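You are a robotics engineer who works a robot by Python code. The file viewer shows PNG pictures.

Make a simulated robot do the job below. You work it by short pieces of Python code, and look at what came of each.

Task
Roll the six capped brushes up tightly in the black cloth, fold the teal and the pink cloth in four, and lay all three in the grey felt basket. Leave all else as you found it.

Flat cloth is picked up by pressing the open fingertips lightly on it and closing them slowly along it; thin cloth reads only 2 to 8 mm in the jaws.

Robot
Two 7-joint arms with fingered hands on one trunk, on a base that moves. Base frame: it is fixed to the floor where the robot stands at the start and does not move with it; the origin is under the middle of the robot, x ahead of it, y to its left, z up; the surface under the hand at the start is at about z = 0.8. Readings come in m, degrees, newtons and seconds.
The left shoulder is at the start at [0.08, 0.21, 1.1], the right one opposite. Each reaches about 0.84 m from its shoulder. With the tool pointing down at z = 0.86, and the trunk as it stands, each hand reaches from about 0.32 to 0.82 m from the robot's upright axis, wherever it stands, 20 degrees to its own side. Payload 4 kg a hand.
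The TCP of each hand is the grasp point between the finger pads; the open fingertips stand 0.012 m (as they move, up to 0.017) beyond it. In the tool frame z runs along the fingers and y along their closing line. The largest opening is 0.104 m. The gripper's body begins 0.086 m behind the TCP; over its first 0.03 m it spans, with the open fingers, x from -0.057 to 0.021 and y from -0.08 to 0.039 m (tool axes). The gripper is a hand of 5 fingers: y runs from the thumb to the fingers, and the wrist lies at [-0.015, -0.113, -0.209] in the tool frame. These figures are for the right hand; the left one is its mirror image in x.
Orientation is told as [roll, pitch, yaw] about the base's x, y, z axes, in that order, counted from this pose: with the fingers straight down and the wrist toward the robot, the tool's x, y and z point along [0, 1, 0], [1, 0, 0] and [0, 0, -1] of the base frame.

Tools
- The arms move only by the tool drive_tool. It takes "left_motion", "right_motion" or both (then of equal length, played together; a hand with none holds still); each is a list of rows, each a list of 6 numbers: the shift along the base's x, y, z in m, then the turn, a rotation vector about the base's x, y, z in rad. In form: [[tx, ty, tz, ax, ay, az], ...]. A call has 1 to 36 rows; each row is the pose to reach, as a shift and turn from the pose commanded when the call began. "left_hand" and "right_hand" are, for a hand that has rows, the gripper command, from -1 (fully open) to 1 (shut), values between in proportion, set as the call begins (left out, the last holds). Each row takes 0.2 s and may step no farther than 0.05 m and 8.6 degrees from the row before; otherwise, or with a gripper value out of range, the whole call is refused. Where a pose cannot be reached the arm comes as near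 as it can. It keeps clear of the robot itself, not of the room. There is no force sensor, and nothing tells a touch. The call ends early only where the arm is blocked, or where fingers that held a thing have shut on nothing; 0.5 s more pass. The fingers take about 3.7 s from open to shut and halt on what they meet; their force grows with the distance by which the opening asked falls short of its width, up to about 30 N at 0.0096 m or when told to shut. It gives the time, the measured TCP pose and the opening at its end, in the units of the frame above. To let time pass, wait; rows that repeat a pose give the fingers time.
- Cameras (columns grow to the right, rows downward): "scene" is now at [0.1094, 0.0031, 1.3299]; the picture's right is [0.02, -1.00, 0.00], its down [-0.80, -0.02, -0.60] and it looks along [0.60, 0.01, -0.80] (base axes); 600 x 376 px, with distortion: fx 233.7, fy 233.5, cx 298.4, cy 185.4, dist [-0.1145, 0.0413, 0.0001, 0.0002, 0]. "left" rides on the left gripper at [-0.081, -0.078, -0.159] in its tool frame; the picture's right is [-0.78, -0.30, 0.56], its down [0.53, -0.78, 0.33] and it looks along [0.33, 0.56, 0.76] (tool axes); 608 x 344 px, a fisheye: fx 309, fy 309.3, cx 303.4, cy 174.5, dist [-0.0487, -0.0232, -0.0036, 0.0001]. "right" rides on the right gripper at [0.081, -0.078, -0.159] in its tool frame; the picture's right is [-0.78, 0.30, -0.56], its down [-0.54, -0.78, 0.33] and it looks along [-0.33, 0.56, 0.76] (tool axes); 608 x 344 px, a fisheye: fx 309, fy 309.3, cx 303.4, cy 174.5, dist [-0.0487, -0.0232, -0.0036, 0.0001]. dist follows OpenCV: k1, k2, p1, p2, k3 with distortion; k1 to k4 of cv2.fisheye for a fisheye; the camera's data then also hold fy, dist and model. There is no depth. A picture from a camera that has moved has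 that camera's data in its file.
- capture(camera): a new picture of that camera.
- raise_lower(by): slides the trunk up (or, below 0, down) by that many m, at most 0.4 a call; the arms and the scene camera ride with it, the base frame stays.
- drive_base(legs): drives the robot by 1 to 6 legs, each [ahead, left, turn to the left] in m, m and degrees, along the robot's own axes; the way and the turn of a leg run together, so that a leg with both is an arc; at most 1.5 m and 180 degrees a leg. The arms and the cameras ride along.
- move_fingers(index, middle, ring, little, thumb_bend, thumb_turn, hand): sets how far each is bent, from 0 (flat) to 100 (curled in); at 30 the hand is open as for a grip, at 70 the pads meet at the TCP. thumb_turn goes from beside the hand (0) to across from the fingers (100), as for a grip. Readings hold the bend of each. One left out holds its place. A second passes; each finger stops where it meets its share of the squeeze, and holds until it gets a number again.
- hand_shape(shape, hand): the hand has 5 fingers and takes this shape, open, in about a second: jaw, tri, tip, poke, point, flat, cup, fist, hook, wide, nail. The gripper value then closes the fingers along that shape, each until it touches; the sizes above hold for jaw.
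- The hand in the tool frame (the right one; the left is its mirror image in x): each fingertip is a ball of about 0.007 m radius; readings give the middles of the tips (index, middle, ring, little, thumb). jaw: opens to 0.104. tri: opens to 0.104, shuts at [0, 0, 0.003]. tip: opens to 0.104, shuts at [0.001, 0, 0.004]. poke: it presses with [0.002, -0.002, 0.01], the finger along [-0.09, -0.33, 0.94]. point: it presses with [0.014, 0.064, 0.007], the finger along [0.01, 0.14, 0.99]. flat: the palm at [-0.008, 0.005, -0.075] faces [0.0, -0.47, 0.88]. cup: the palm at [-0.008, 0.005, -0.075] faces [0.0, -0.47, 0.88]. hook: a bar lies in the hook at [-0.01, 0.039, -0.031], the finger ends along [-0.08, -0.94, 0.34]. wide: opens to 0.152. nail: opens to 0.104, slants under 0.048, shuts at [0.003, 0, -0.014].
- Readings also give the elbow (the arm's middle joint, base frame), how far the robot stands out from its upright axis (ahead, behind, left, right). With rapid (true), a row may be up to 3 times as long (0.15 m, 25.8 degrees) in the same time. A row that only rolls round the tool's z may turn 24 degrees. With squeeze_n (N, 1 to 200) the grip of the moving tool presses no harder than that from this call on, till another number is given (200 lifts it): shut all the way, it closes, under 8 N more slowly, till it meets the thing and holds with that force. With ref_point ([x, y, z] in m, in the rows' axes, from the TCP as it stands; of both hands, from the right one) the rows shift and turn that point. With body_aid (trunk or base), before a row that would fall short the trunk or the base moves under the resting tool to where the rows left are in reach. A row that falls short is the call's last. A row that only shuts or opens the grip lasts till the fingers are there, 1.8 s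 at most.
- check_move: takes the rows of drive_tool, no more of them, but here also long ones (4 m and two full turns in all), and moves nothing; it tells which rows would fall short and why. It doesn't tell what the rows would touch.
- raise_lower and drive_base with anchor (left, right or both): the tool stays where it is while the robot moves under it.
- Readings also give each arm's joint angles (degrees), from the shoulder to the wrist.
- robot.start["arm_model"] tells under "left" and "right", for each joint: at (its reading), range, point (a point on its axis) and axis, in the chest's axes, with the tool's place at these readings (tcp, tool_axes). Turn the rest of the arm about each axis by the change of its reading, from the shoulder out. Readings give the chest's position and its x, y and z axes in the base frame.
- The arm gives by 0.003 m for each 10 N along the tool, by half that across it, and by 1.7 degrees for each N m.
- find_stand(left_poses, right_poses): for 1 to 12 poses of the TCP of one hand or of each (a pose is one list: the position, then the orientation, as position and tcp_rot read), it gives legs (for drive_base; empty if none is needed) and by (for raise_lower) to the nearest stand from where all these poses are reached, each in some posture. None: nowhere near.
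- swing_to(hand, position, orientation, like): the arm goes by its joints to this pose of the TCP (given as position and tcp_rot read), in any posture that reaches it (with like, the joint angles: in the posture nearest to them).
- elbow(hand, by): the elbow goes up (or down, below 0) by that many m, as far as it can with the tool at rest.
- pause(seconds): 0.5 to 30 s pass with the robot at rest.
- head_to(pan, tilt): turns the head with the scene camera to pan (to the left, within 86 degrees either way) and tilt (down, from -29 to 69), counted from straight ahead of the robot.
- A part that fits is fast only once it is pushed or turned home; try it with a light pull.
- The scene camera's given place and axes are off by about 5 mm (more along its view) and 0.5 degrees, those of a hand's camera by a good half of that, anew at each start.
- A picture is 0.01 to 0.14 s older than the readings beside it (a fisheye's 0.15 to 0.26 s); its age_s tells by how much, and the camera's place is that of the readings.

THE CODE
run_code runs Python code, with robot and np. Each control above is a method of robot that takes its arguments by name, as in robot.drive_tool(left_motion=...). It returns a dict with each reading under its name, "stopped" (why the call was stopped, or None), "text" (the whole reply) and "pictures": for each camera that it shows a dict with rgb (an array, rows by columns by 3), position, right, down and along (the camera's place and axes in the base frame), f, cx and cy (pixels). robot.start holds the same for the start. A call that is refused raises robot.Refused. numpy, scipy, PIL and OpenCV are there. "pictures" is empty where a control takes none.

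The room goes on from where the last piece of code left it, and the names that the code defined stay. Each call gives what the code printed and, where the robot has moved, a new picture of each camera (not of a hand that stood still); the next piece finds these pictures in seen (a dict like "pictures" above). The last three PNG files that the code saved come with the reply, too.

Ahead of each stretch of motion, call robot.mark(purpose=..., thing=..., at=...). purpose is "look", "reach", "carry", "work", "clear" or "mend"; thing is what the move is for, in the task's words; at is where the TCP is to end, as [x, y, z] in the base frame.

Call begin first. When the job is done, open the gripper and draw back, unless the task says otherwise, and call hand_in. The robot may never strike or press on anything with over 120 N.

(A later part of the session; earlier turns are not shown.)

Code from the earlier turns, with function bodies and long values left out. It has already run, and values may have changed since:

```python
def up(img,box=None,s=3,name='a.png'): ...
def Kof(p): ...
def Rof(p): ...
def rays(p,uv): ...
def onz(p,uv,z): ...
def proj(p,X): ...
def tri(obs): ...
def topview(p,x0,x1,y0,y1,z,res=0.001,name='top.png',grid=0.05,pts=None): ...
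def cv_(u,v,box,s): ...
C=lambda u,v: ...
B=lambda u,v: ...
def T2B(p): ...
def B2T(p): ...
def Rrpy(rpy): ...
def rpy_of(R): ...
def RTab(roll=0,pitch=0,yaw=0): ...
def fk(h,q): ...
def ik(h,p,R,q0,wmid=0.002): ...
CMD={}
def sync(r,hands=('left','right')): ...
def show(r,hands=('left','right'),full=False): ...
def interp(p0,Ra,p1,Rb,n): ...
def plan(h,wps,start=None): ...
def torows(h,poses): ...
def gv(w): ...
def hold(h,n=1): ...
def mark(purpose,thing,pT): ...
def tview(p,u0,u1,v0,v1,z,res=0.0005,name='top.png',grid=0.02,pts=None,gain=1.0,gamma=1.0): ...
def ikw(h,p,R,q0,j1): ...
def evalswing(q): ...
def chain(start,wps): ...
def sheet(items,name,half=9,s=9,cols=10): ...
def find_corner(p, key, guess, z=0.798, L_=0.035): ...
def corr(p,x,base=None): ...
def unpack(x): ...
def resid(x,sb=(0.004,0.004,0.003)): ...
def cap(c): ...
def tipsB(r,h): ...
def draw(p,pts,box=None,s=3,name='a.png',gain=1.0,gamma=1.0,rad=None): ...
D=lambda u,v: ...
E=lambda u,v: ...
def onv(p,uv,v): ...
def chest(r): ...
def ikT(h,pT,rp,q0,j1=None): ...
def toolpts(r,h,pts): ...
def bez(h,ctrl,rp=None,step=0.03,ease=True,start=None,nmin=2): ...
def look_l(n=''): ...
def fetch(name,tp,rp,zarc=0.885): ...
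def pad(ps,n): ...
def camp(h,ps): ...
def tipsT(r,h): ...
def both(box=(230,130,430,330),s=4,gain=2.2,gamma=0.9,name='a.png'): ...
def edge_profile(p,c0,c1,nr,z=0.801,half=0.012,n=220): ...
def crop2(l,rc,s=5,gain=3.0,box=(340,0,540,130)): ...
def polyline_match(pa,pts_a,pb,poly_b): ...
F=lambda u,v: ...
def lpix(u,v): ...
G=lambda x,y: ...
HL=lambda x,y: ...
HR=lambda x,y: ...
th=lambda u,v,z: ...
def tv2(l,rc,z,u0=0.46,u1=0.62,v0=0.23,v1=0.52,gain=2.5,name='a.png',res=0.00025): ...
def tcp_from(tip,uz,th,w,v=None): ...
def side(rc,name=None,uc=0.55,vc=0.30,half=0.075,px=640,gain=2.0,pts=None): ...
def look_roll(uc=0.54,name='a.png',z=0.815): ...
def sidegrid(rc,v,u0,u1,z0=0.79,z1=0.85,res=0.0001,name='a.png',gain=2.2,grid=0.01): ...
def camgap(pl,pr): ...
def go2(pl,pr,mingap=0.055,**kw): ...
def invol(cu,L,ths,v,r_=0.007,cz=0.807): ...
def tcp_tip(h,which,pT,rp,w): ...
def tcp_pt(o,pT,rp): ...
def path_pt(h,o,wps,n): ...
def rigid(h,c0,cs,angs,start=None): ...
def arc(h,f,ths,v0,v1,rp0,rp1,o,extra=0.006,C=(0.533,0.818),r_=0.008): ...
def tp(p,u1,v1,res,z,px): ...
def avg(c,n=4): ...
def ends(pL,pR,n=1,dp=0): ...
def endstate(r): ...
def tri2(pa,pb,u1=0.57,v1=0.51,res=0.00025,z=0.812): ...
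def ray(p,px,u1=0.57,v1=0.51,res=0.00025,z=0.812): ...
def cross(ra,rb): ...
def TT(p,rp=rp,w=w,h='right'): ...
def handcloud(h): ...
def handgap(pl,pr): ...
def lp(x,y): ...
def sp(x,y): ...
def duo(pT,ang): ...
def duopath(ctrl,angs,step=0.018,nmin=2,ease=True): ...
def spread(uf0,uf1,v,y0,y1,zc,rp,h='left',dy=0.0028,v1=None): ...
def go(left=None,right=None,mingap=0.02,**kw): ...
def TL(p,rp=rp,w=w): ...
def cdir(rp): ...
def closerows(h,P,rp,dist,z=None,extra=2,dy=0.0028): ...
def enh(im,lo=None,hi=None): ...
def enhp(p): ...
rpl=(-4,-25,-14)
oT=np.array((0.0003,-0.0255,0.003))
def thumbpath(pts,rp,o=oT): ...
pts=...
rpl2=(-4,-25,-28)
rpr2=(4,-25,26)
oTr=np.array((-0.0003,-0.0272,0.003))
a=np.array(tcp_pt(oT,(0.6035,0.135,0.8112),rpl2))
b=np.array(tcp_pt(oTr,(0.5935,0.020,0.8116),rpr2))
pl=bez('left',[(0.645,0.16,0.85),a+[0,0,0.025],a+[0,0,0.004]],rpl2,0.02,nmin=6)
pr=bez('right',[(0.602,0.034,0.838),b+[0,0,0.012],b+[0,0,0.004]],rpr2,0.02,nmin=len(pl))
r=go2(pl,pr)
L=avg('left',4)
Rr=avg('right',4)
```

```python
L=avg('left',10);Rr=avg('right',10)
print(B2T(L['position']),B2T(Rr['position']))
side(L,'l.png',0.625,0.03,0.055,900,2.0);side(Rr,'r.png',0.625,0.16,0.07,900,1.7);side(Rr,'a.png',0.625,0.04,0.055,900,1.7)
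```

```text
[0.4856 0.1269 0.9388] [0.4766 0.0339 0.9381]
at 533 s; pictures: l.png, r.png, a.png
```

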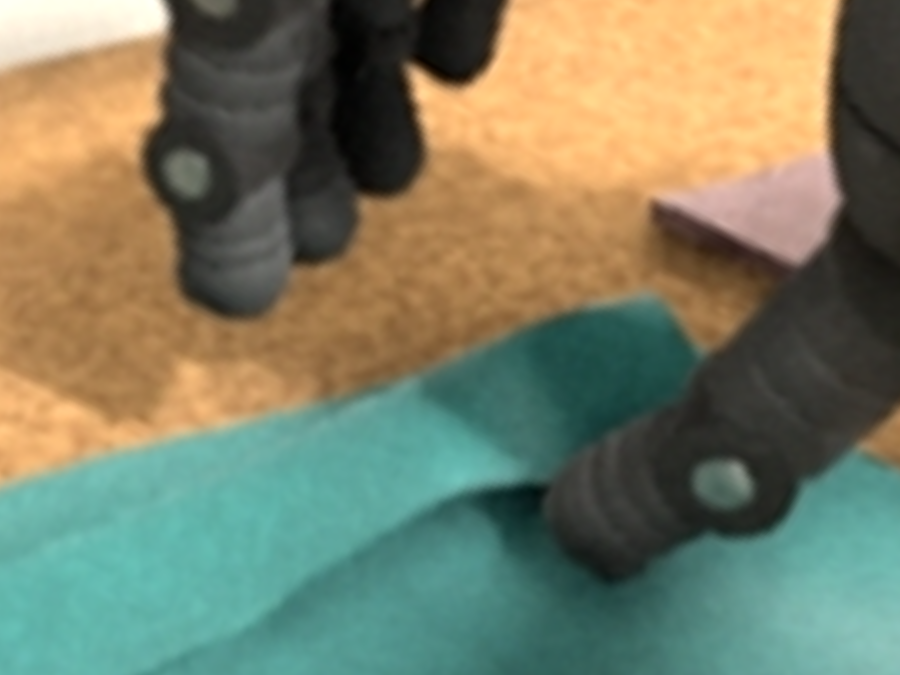

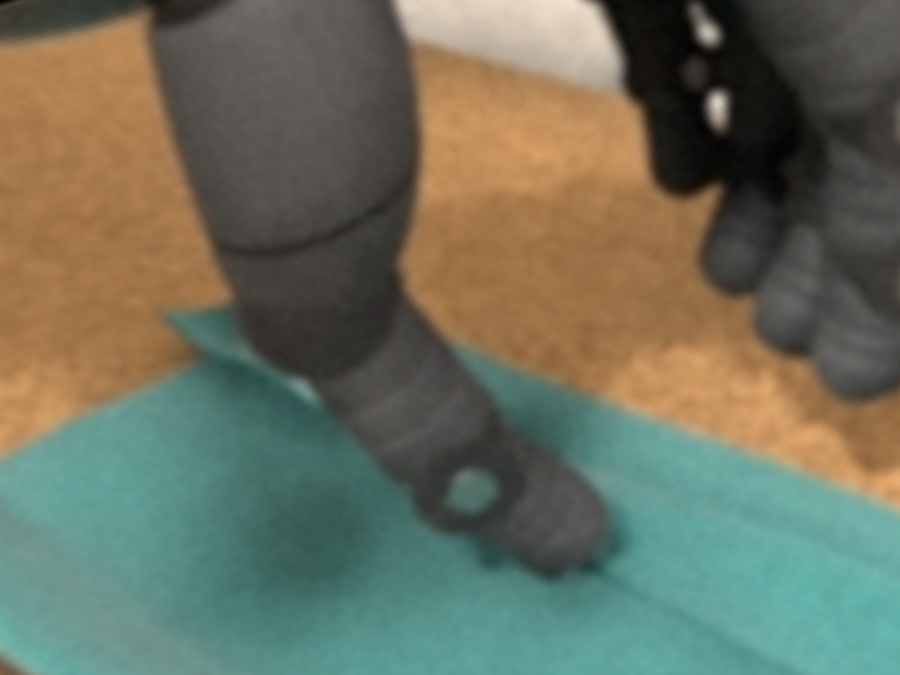

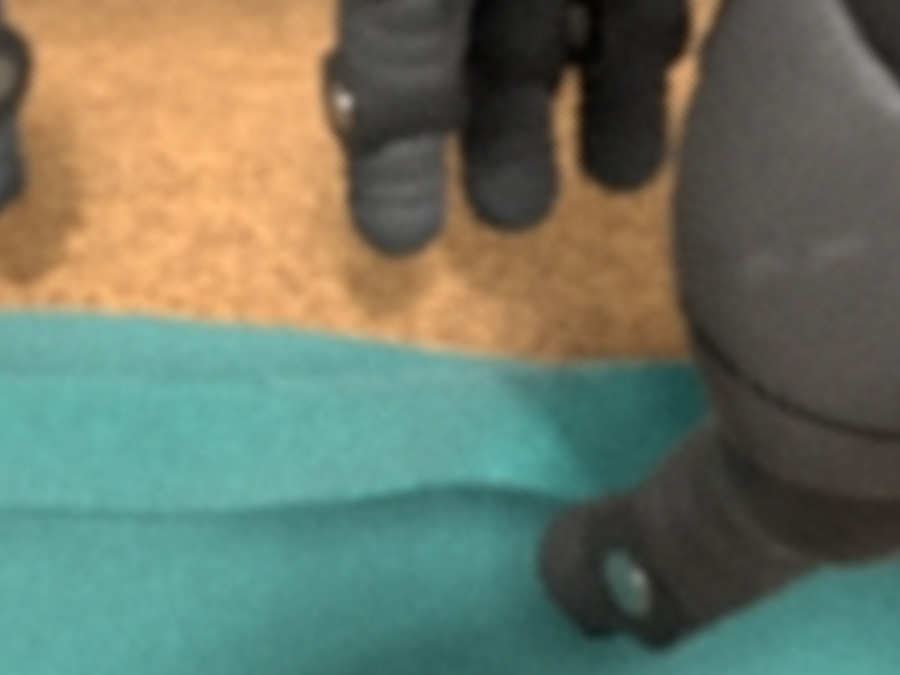

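```python
pl=[(CMD['left'][0]+np.array([0,0,-0.0008]),CMD['left'][1])]
pr=thumbpath([(0.6085,0.0225,0.8124),(0.6085,0.029,0.8124),(0.610,0.0335,0.8122),(0.613,0.034,0.8122)],rpr2,oTr)
mark('mend','teal cloth',B2T(pr[-1][0]))
print(handgap(pl,pr).round(3))
r=go(left=pl,right=pr,mingap=0.015)
print(tipsT(r,'left')[4],tipsT(r,'right')[4])
L=avg('left',5);Rr=avg('right',5)
side(L,'l.png',0.625,0.03,0.055,800,2.0);side(Rr,'a.png',0.625,0.04,0.055,800,1.7)
```

```text
[0.028 0.022 0.018 0.016]
t 534.2 stopped: None
  left T [0.6385 0.1238 0.8244] rpy [ -4.  -24.8 -27.8] w 0.035 err mm [-0.2 -0.9  0.5] q [23.5, 34.1, -55.7, 78.4, 28.8, -36.2, 3.0] elb [0.23 0.4  0.91]
  right T [0.6336 0.0448 0.8261] rpy [  4.2 -25.2  25.9] w 0.0404 err mm [-0.3  0.4 -0.3] q [18.7, 23.9, -32.7, 83.0, 31.9, -43.0, -16.7] elb [ 0.2  -0.15  0.88]
[0.6184 0.1339 0.8105] [0.6124 0.0339 0.8121]
at 534 s; pictures: scene, right, l.png, a.png
```

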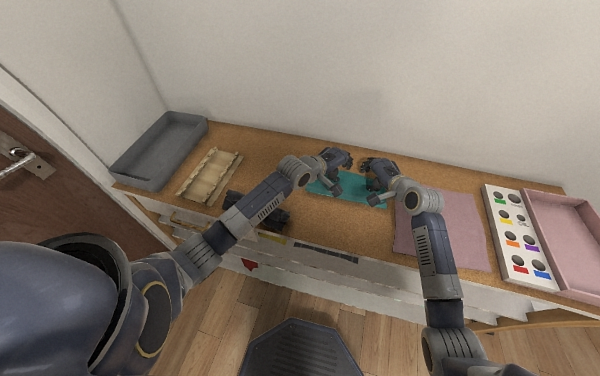

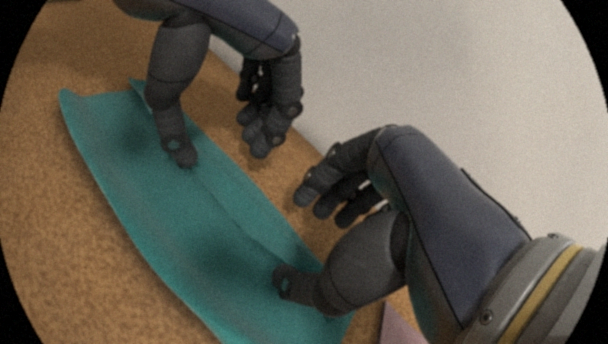

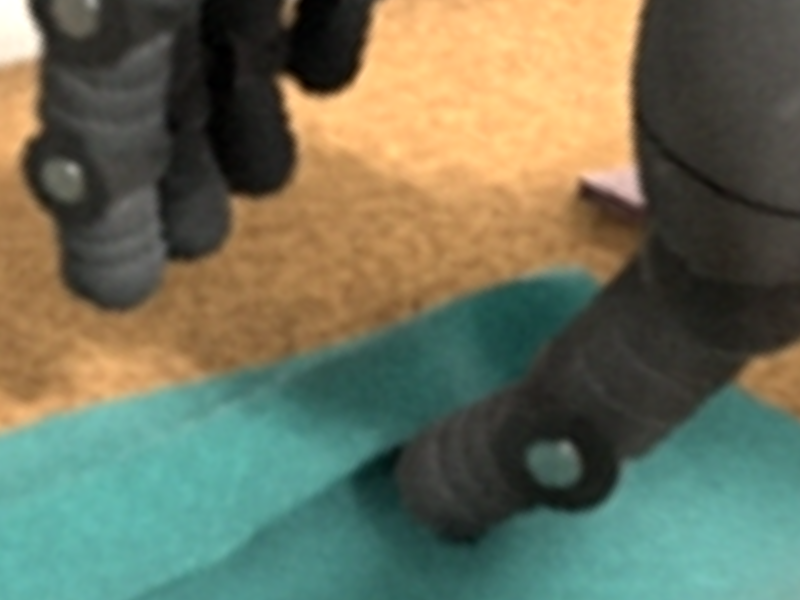

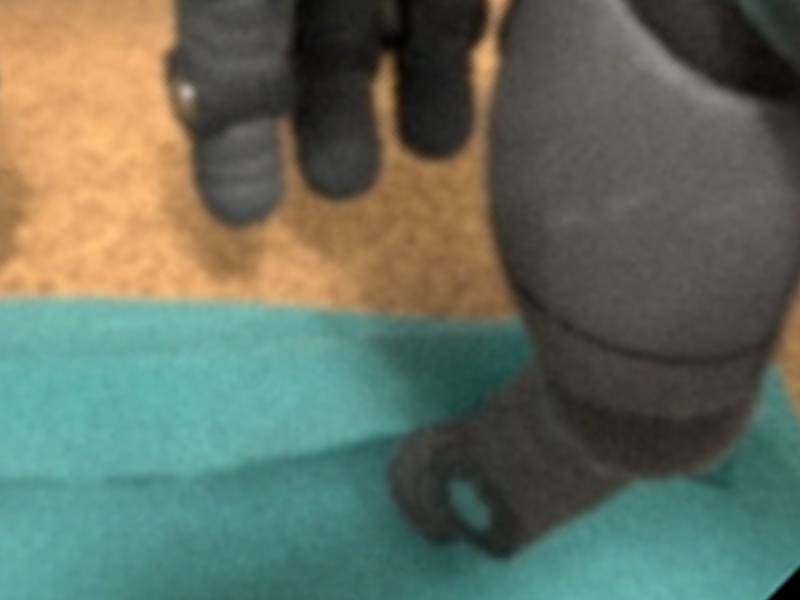

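```python
oTr=np.array((-0.0003,-0.0280,0.003))
pts=[(0.6155,0.034,0.8135),(0.6185,0.034,0.8165),(0.622,0.034,0.820),(0.626,0.034,0.8235),(0.631,0.034,0.826)]
pr=[]
for i,p in enumerate(pts):
    rp=(4,-25-3*(i+1),26-1.2*(i+1));pr+=thumbpath([p],rp,oTr)
rpr2=rp
mark('mend','teal cloth',B2T(pr[-1][0]))
print(handgap([CMD['left']],pr).round(3),camgap([CMD['left']],pr))
r=go(right=pr,mingap=0.015)
print(tipsT(r,'right')[4])
L=avg('left',5);Rr=avg('right',5)
side(L,'l.png',0.625,0.04,0.065,800,2.0);side(Rr,'a.png',0.625,0.06,0.075,800,1.7)
```

```text
[0.02  0.023 0.024 0.026 0.027] 0.0820710854505516
t 535.7 stopped: None
  right T [0.6489 0.0406 0.8462] rpy [  3.7 -40.2  20.3] w 0.0404 err mm [-0.4 -0.1 -0.1] q [19.3, 17.4, -32.5, 83.7, 33.7, -23.0, -21.9] elb [ 0.17 -0.14  0.87]
[0.6309 0.0334 0.8265]
at 536 s; pictures: scene, right, l.png, a.png
```

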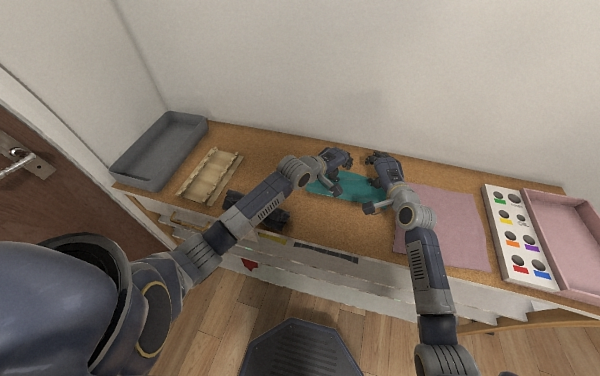

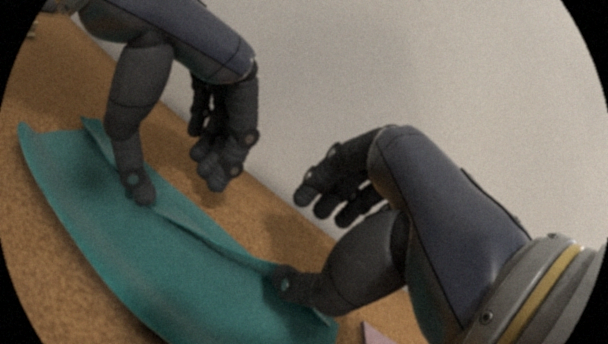

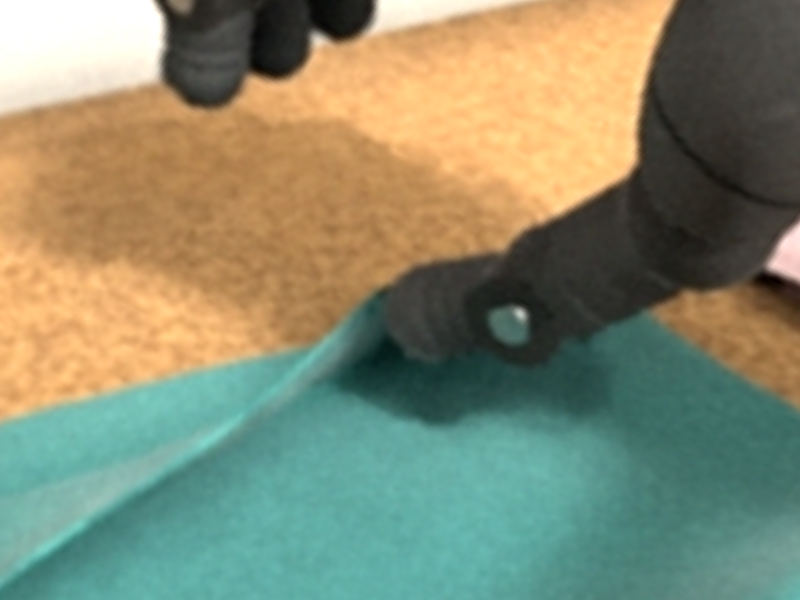

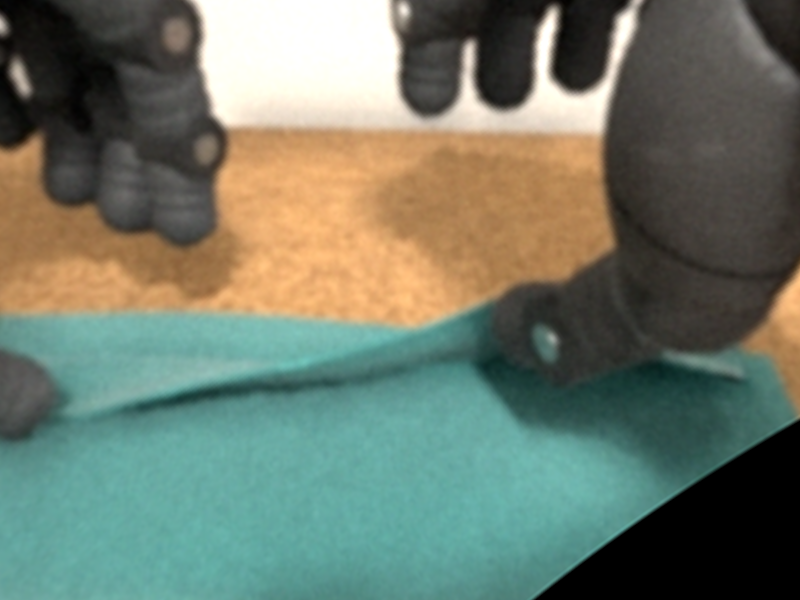

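```python
pl=thumbpath([(0.618,0.135,0.8145),(0.611,0.137,0.816),(0.605,0.140,0.8145),(0.604,0.142,0.813)],rpl2,oT)
pr=thumbpath([(0.632,0.034,0.8265),(0.635,0.034,0.8275),(0.640,0.034,0.828),(0.647,0.034,0.828),(0.655,0.034,0.827),(0.663,0.034,0.824),(0.668,0.034,0.821)],rpr2,oTr)
mark('mend','teal cloth',B2T(pr[-1][0]))
print(handgap(pl,pr).round(3))
r=go2(pl,pr)
L=avg('left',5);Rr=avg('right',5)
side(L,'l.png',0.635,0.10,0.13,900,2.0);side(Rr,'a.png',0.635,0.11,0.13,900,1.7)
```

```text
[0.028 0.031 0.038 0.044 0.047 0.051 0.053]
cam gap 0.083 4 7 every row is in reach
t 537.6 stopped: None
  left T [0.6231 0.1308 0.8266] rpy [ -4.  -24.8 -27.9] w 0.035 err mm [-0.1 -0.8  0.1] q [26.6, 31.1, -56.3, 82.6, 28.1, -38.0, 1.5] elb [0.22 0.4  0.9 ]
  right T [0.6859 0.0402 0.841 ] rpy [  3.7 -40.1  20.4] w 0.0404 err mm [-0.4 -0.6 -0.3] q [18.6, 25.0, -35.1, 74.2, 37.7, -19.2, -21.2] elb [ 0.2  -0.15  0.88]
at 538 s; pictures: scene, right, left, l.png, a.png
```

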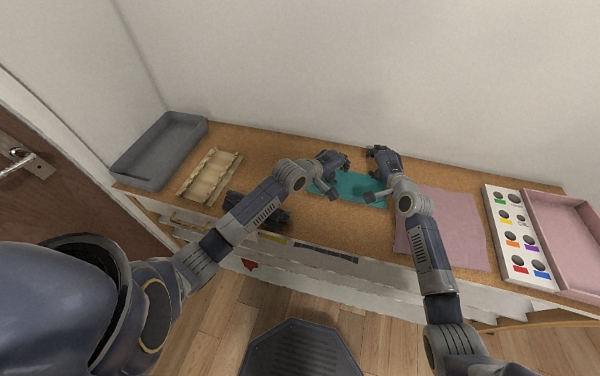

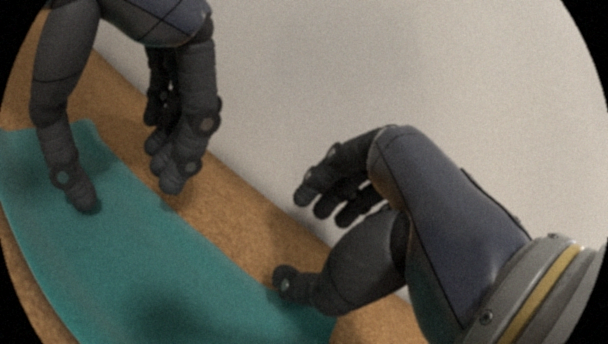

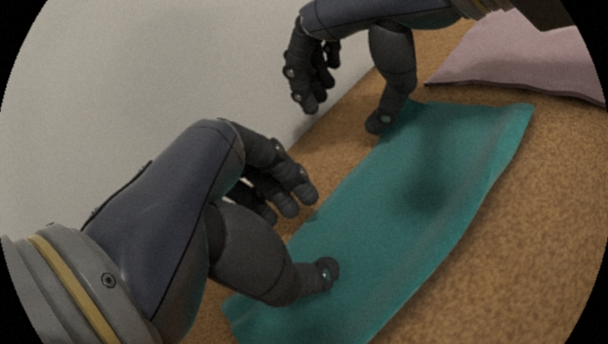

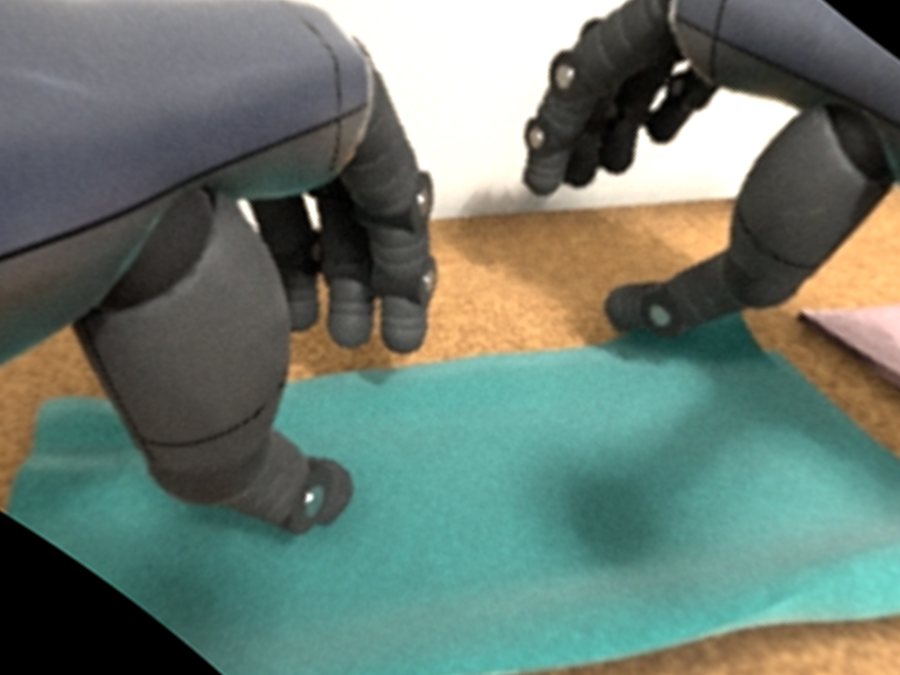

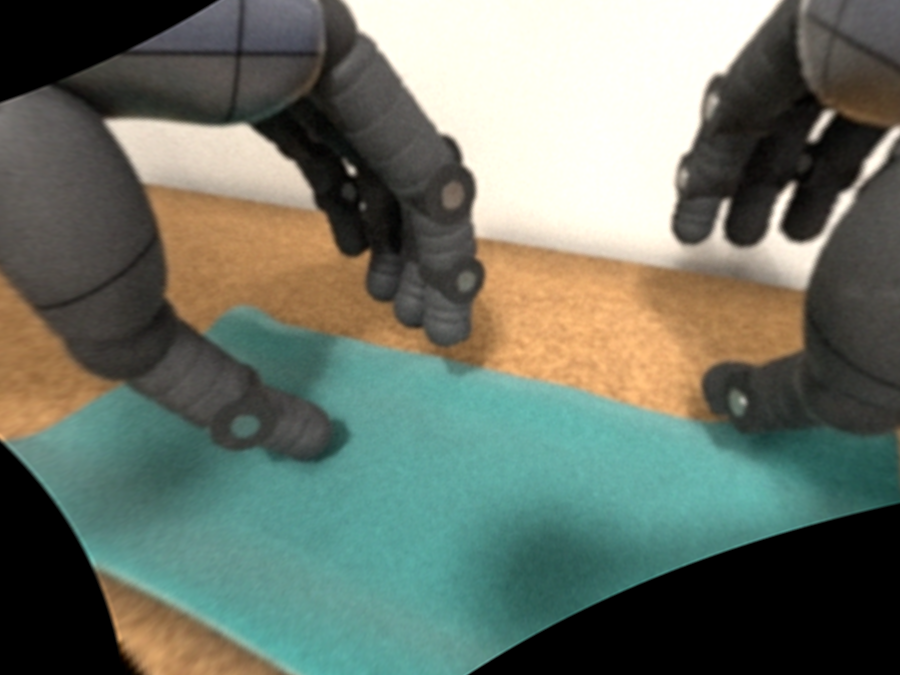

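```python
L=avg('left',8);Rr=avg('right',8);S=avg('scene',8)
print(B2T(L['position']),B2T(Rr['position']))
tview(enhp(L),0.53,0.71,-0.05,0.25,0.802,0.0003,'l.png',0.02)
tview(enhp(Rr),0.53,0.71,-0.05,0.25,0.802,0.0003,'r.png',0.02)
tview(S,0.53,0.71,-0.05,0.25,0.802,0.0003,'t.png',0.02,gain=1.4)
```

```text
[0.4698 0.134  0.9407] [0.5089 0.052  0.9125]
at 538 s; pictures: l.png, r.png, t.png
```

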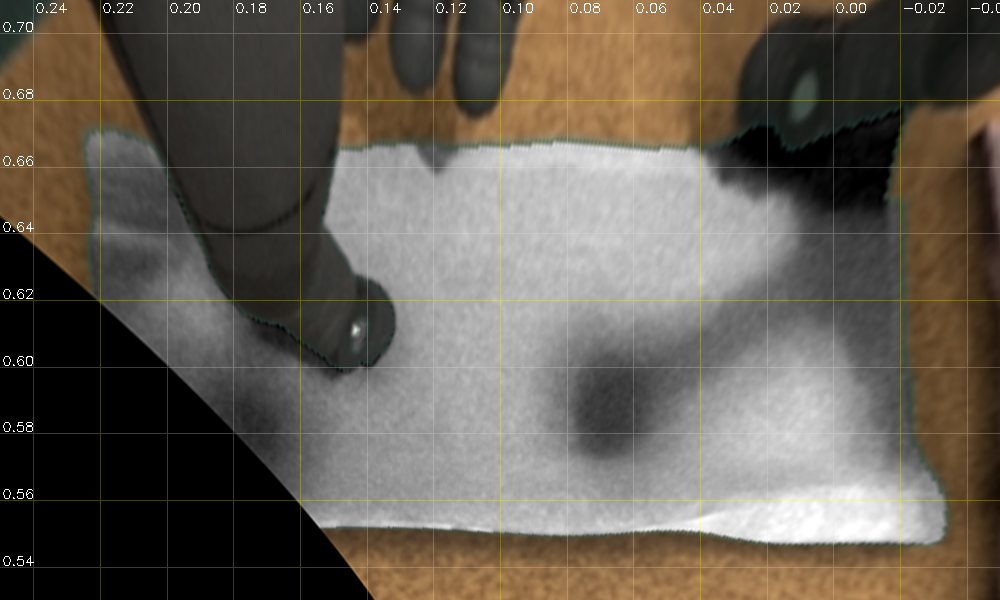

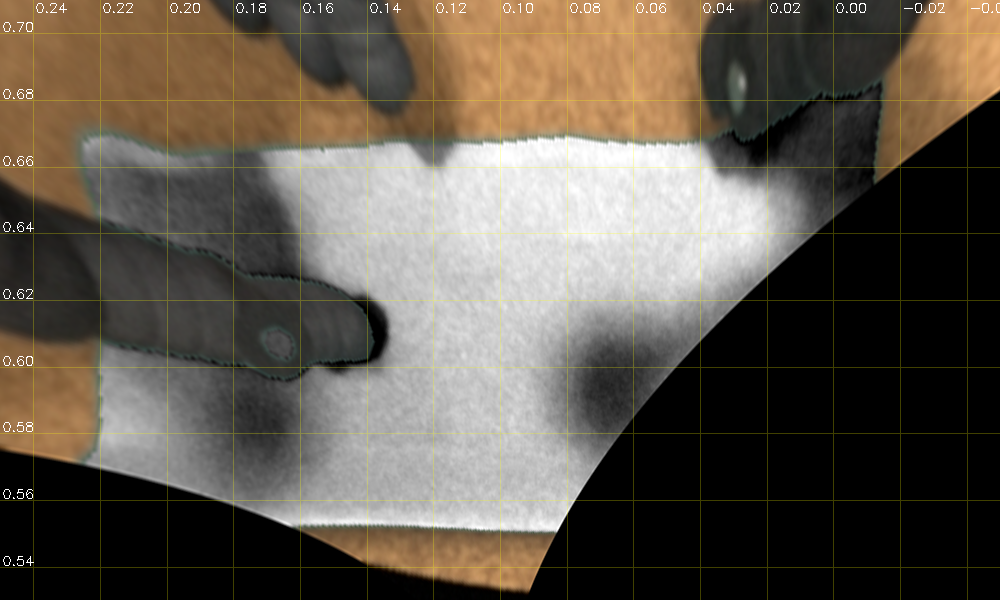

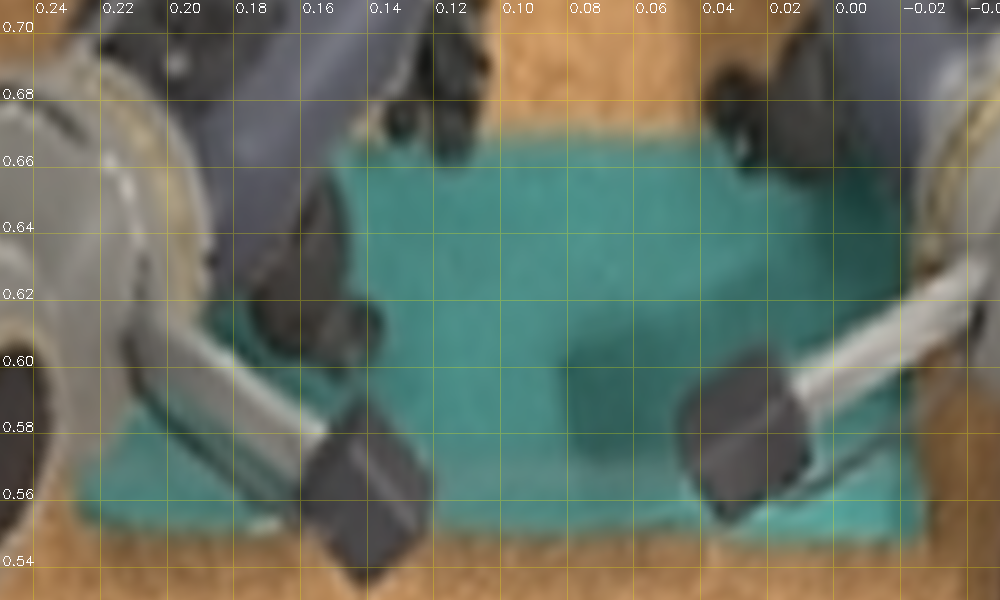

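```python
rp=(3,-22,16)
a=np.array(tcp_pt(oTr,(0.640,0.006,0.8098),rp))
pr=bez('right',[(0.675,0.03,0.858),a+[0,0,0.03],a+[0,0,0.004]],rp,0.02,nmin=6)
pr+=[(T2B(a+[d,-d*0.15*-1,0]),RTab(*rp)) for d in (0,-0.001,-0.005,-0.009,-0.013,-0.013)]
pr+=plan('right',[(a+[-0.013,0,0.008],None,0.008)],start=pr[-1])
pr+=bez('right',[a+[-0.02,0,0.05],(0.55,-0.02,0.905)],(3,-15,18),0.03,start=pr[-1])
pl=bez('left',[(0.615,0.14,0.87),(0.53,0.23,0.905)],(-3,-15,-20),0.02)
mark('work','teal cloth',a+[-0.013,0,0])
print(handgap(pl,pr).round(3))
r=go2(pl,pr)
L=avg('left',5);Rr=avg('right',5);S=avg('scene',5)
tview(enhp(L),0.52,0.70,-0.05,0.25,0.802,0.0003,'l.png',0.02)
tview(enhp(Rr),0.52,0.70,-0.05,0.25,0.802,0.0003,'r.png',0.02)
print(B2T(L['position']),B2T(Rr['position']))
```

```text
[0.054 0.058 0.068 0.082 0.097 0.113 0.121 0.125 0.132 0.139 0.144 0.144 0.144 0.143 0.147 0.146 0.14  0.139 0.14  0.143]
cam gap 0.099 11 20 every row is in reach
t 542.0 stopped: None
  left T [0.5296 0.2287 0.9052] rpy [ -3.2 -15.  -20. ] w 0.035 err mm [-0.4 -1.3  0.2] q [42.7, 26.7, -54.4, 112.5, 25.8, -73.6, 4.9] elb [0.18 0.41 0.89]
  right T [ 0.5495 -0.0197  0.9049] rpy [  3.2 -15.   17.9] w 0.0394 err mm [-0.5  0.3 -0.1] q [20.3, 21.3, -25.2, 109.7, 19.6, -76.9, -4.3] elb [ 0.18 -0.14  0.88]
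[0.3971 0.2016 1.0404] [0.4165 0.0153 1.0385]
at 542 s; pictures: scene, right, left, l.png, r.png
```

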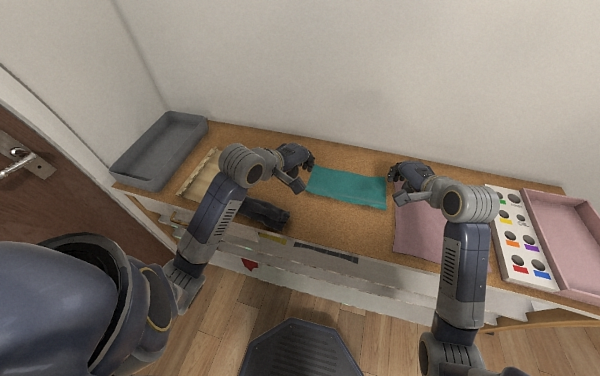

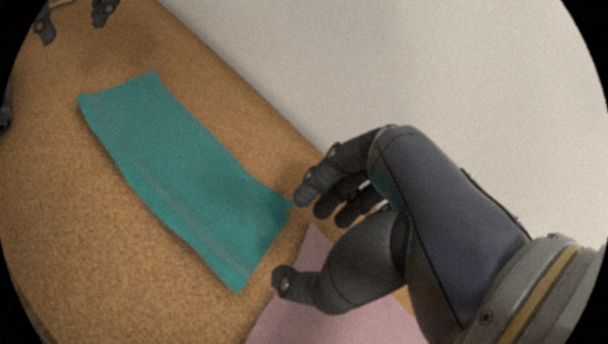

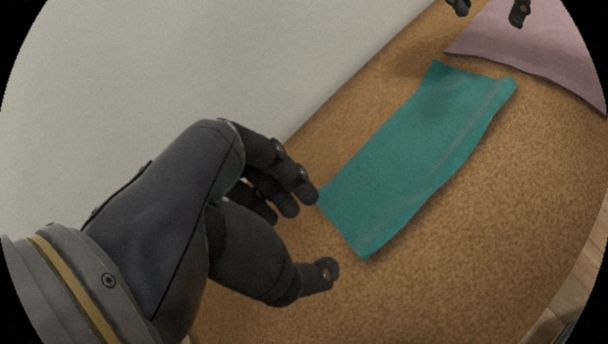

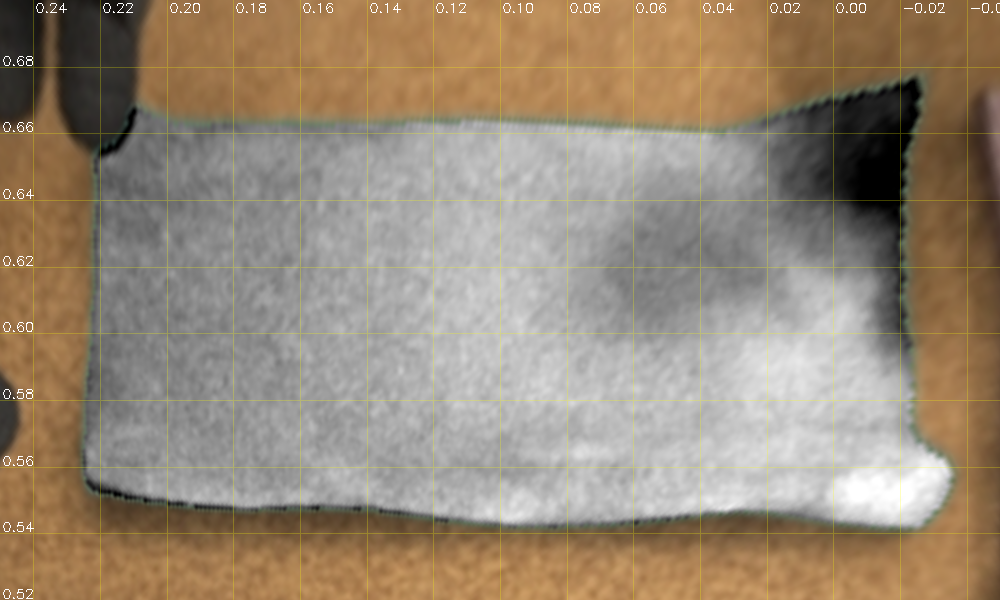

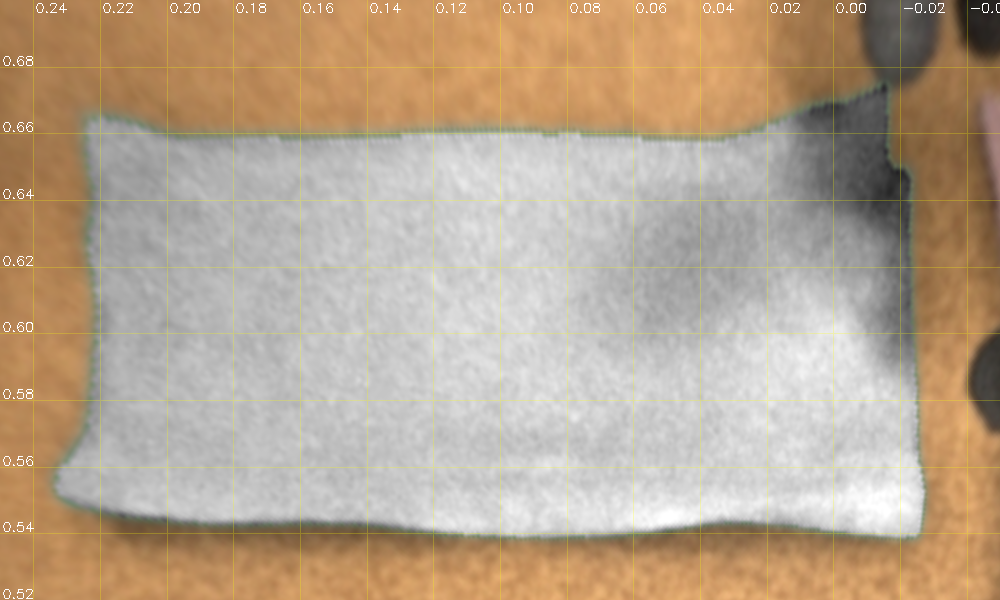

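```python
w=0.074;rpl=(0,-0.8,-87)
PL=np.array(tcp_tip('left','m',(0.5505,0.1005,0.805),rpl,w));PL[2]=0.8108
print(PL,tcp_pt((0,0,0),PL,rpl))
pl=bez('left',[(0.535,0.15,0.90),PL+[0,0,0.06],PL+[0,0,0.018]],rpl,0.025);pl+=plan('left',[(PL,None,0.006)],start=pl[-1])
pr=bez('right',[(0.50,-0.085,0.905)],(3,-20,30),0.02)
mark('reach','teal cloth',PL)
print(handgap(pl,pr).round(3))
r=go2(pl,pr,lw=w,full=True)
print(tipsT(r,'left'))
L=avg('left',3);Rr=avg('right',3)
side(L,'l.png',0.58,0.10,0.11,800,1.7);side(Rr,'r.png',0.58,0.10,0.12,800,1.5)
```

```text
[0.5505 0.1005 0.8108] (np.float64(0.5504974424657925), np.float64(0.10054880065979685), np.float64(0.8108))
[0.152 0.167 0.163 0.154 0.143 0.131 0.113 0.1   0.093 0.091 0.092 0.094 0.097 0.1  ]
cam gap 0.199 14 6 every row is in reach
t 545.3 stopped: None
  left T [0.5498 0.0991 0.8112] rpy [  0.   -0.7 -87.1] w 0.0738 err mm [-0.7 -1.4  0.4] q [13.6, 52.9, -55.9, 62.2, 72.5, -74.3, -56.3] elb [0.32 0.39 0.97]
    tips [[-0.006, 0.0436, 0.0041], [0.0114, 0.044, 0.004], [0.0274, 0.0458, 0.0001], [0.0427, 0.0463, -0.0139], [0.0014, -0.0454, 0.0031]] [42.0, 42.0, 41.0, 42.0, 41.0, 99.0]
  right T [ 0.4995 -0.0851  0.9053] rpy [  2.9 -19.9  30. ] w 0.0394 err mm [-0.5 -0.1  0.3] q [35.5, 13.6, -17.0, 114.6, 43.9, -83.5, -33.3] elb [ 0.14 -0.14  0.86]
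    tips [[0.0054, 0.0268, 0.0033], [-0.0107, 0.026, 0.0038], [-0.0281, 0.0273, -0.0001], [-0.0425, 0.029, -0.0114], [-0.0007, -0.0275, 0.0025]] [54.0, 54.0, 55.0, 55.0, 55.0, 100.0]
[[0.546  0.0552 0.8076]
 [0.5634 0.0557 0.8077]
 [0.5794 0.0548 0.8117]
 [0.5947 0.0552 0.8257]
 [0.5489 0.1445 0.8075]]
at 545 s; pictures: scene, right, left, l.png, r.png
```

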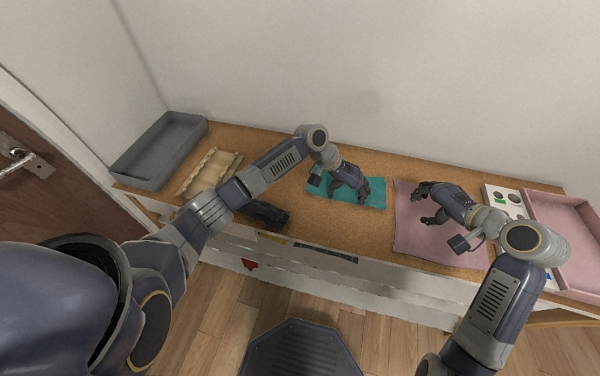

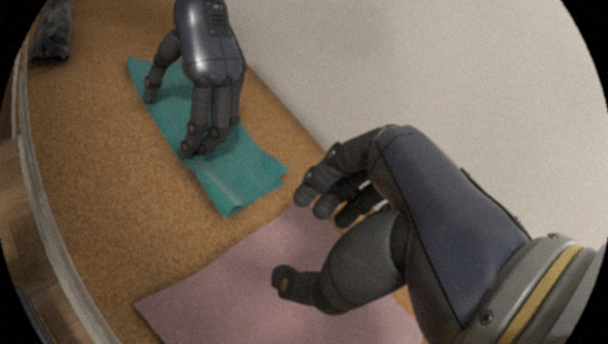

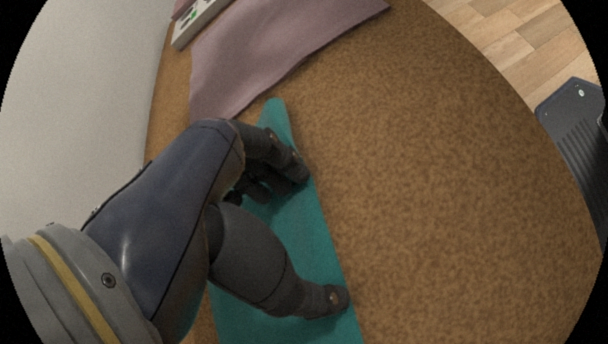

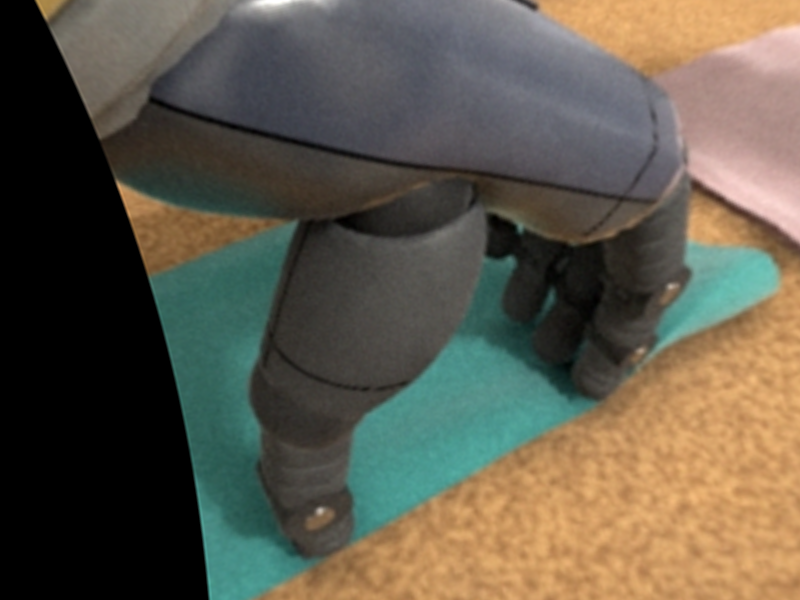

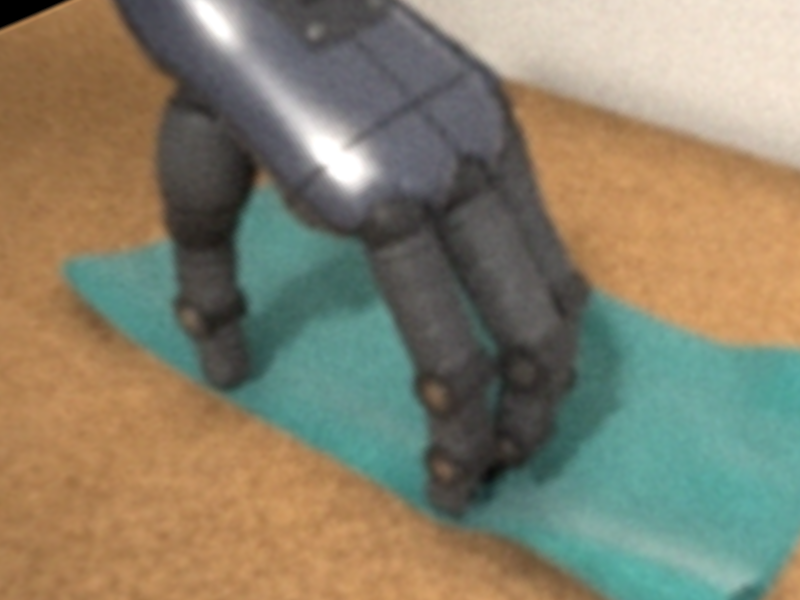

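```python
PL=np.array((0.5505,0.1012,0.8098))
mark('work','teal cloth',PL)
pl=plan('left',[(PL,None,0.01)])*12
r=go(left=pl,lw=0.014,squeeze_n=16,full=True)
L=avg('left',4);Rr=avg('right',4);S=avg('scene',4)
side(L,'l.png',0.58,0.10,0.11,800,1.7);side(Rr,'r.png',0.59,0.10,0.12,800,1.5);draw(S,None,(270,120,440,280),5,'t.png',1.3)
```

```text
t 548.0 stopped: None
  left T [0.55  0.099 0.811] rpy [  0.   -0.9 -87.2] w 0.0048 err mm [-0.5 -2.2  1.2] q [13.7, 52.9, -55.8, 62.2, 72.6, -74.3, -56.5] elb [0.32 0.39 0.97]
    tips [[-0.0065, 0.0017, 0.0028], [0.011, 0.0052, 0.0037], [0.0278, -0.0005, 0.0011], [0.0418, 0.0011, -0.0115], [0.0001, -0.013, 0.0024]] [71.0, 70.0, 71.0, 72.0, 65.0, 100.0]
at 548 s; pictures: scene, left, l.png, r.png, t.png
```

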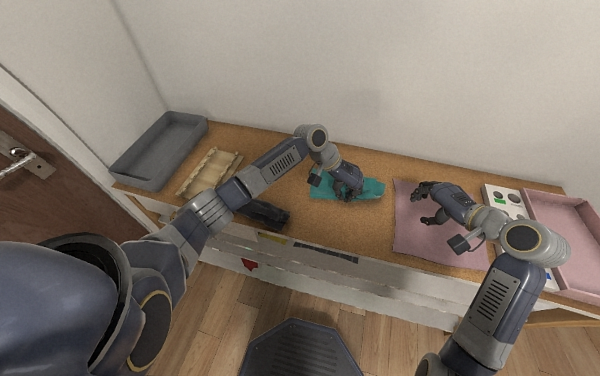

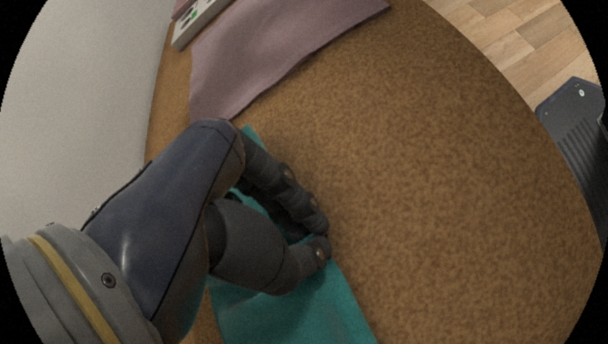

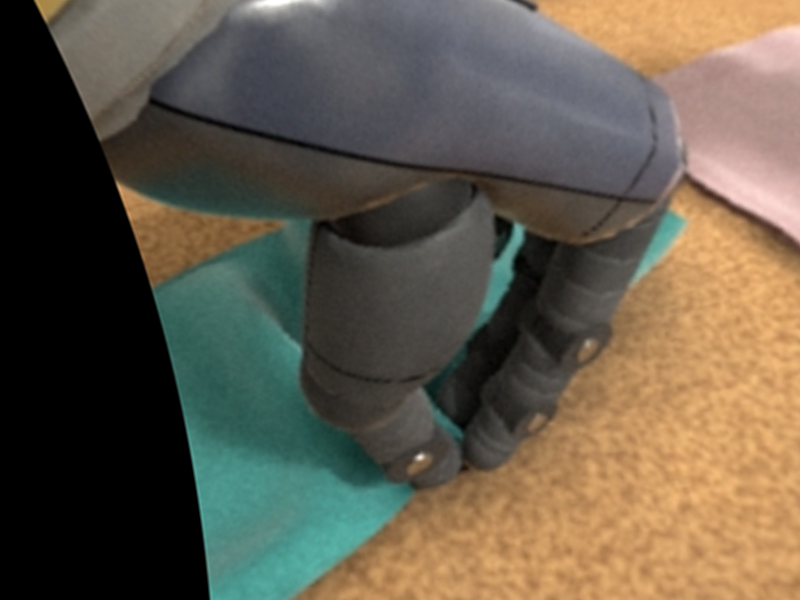

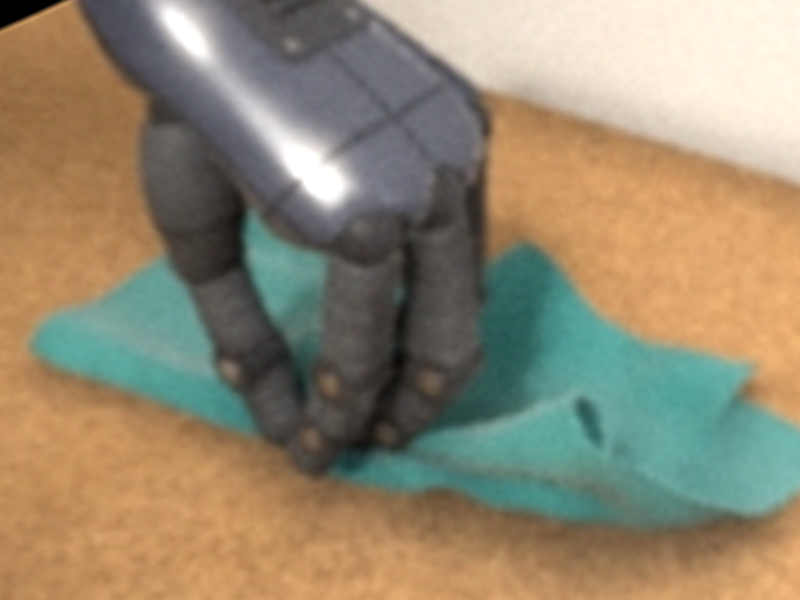

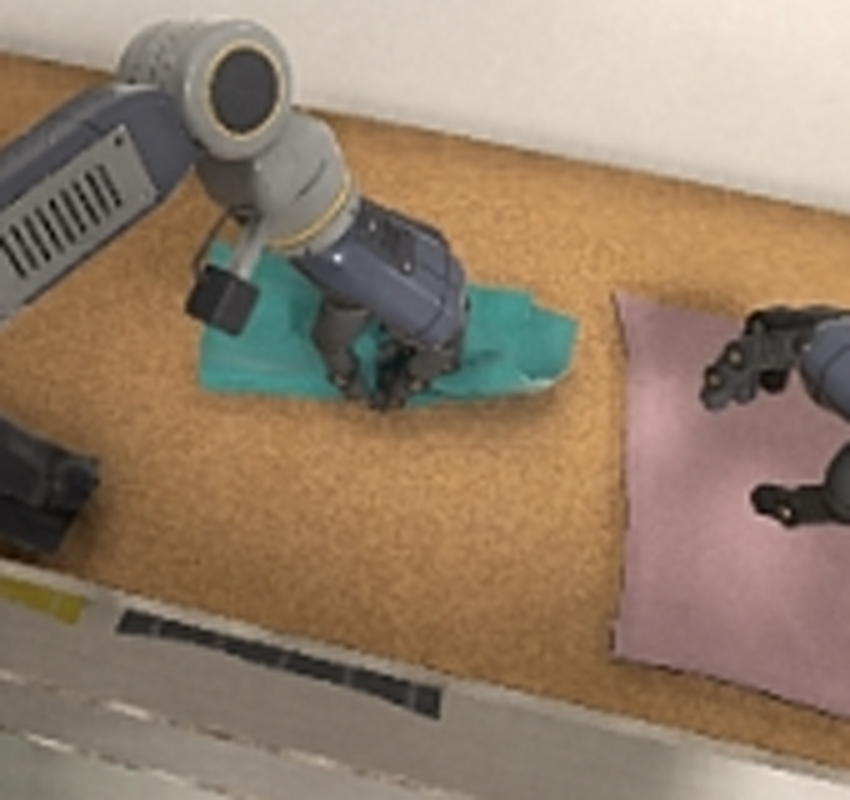

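```python
L=avg('left',8);Rr=avg('right',10);S=avg('scene',10)
tview(S,0.52,0.70,-0.05,0.25,0.803,0.0003,'t.png',0.02,gain=1.4)
tview(Rr,0.52,0.70,-0.05,0.25,0.803,0.0003,'r.png',0.02,gain=1.5)
tview(L,0.52,0.70,-0.05,0.25,0.803,0.0003,'l.png',0.02,gain=1.7)
```

```text
at 548 s; pictures: t.png, r.png, l.png
```

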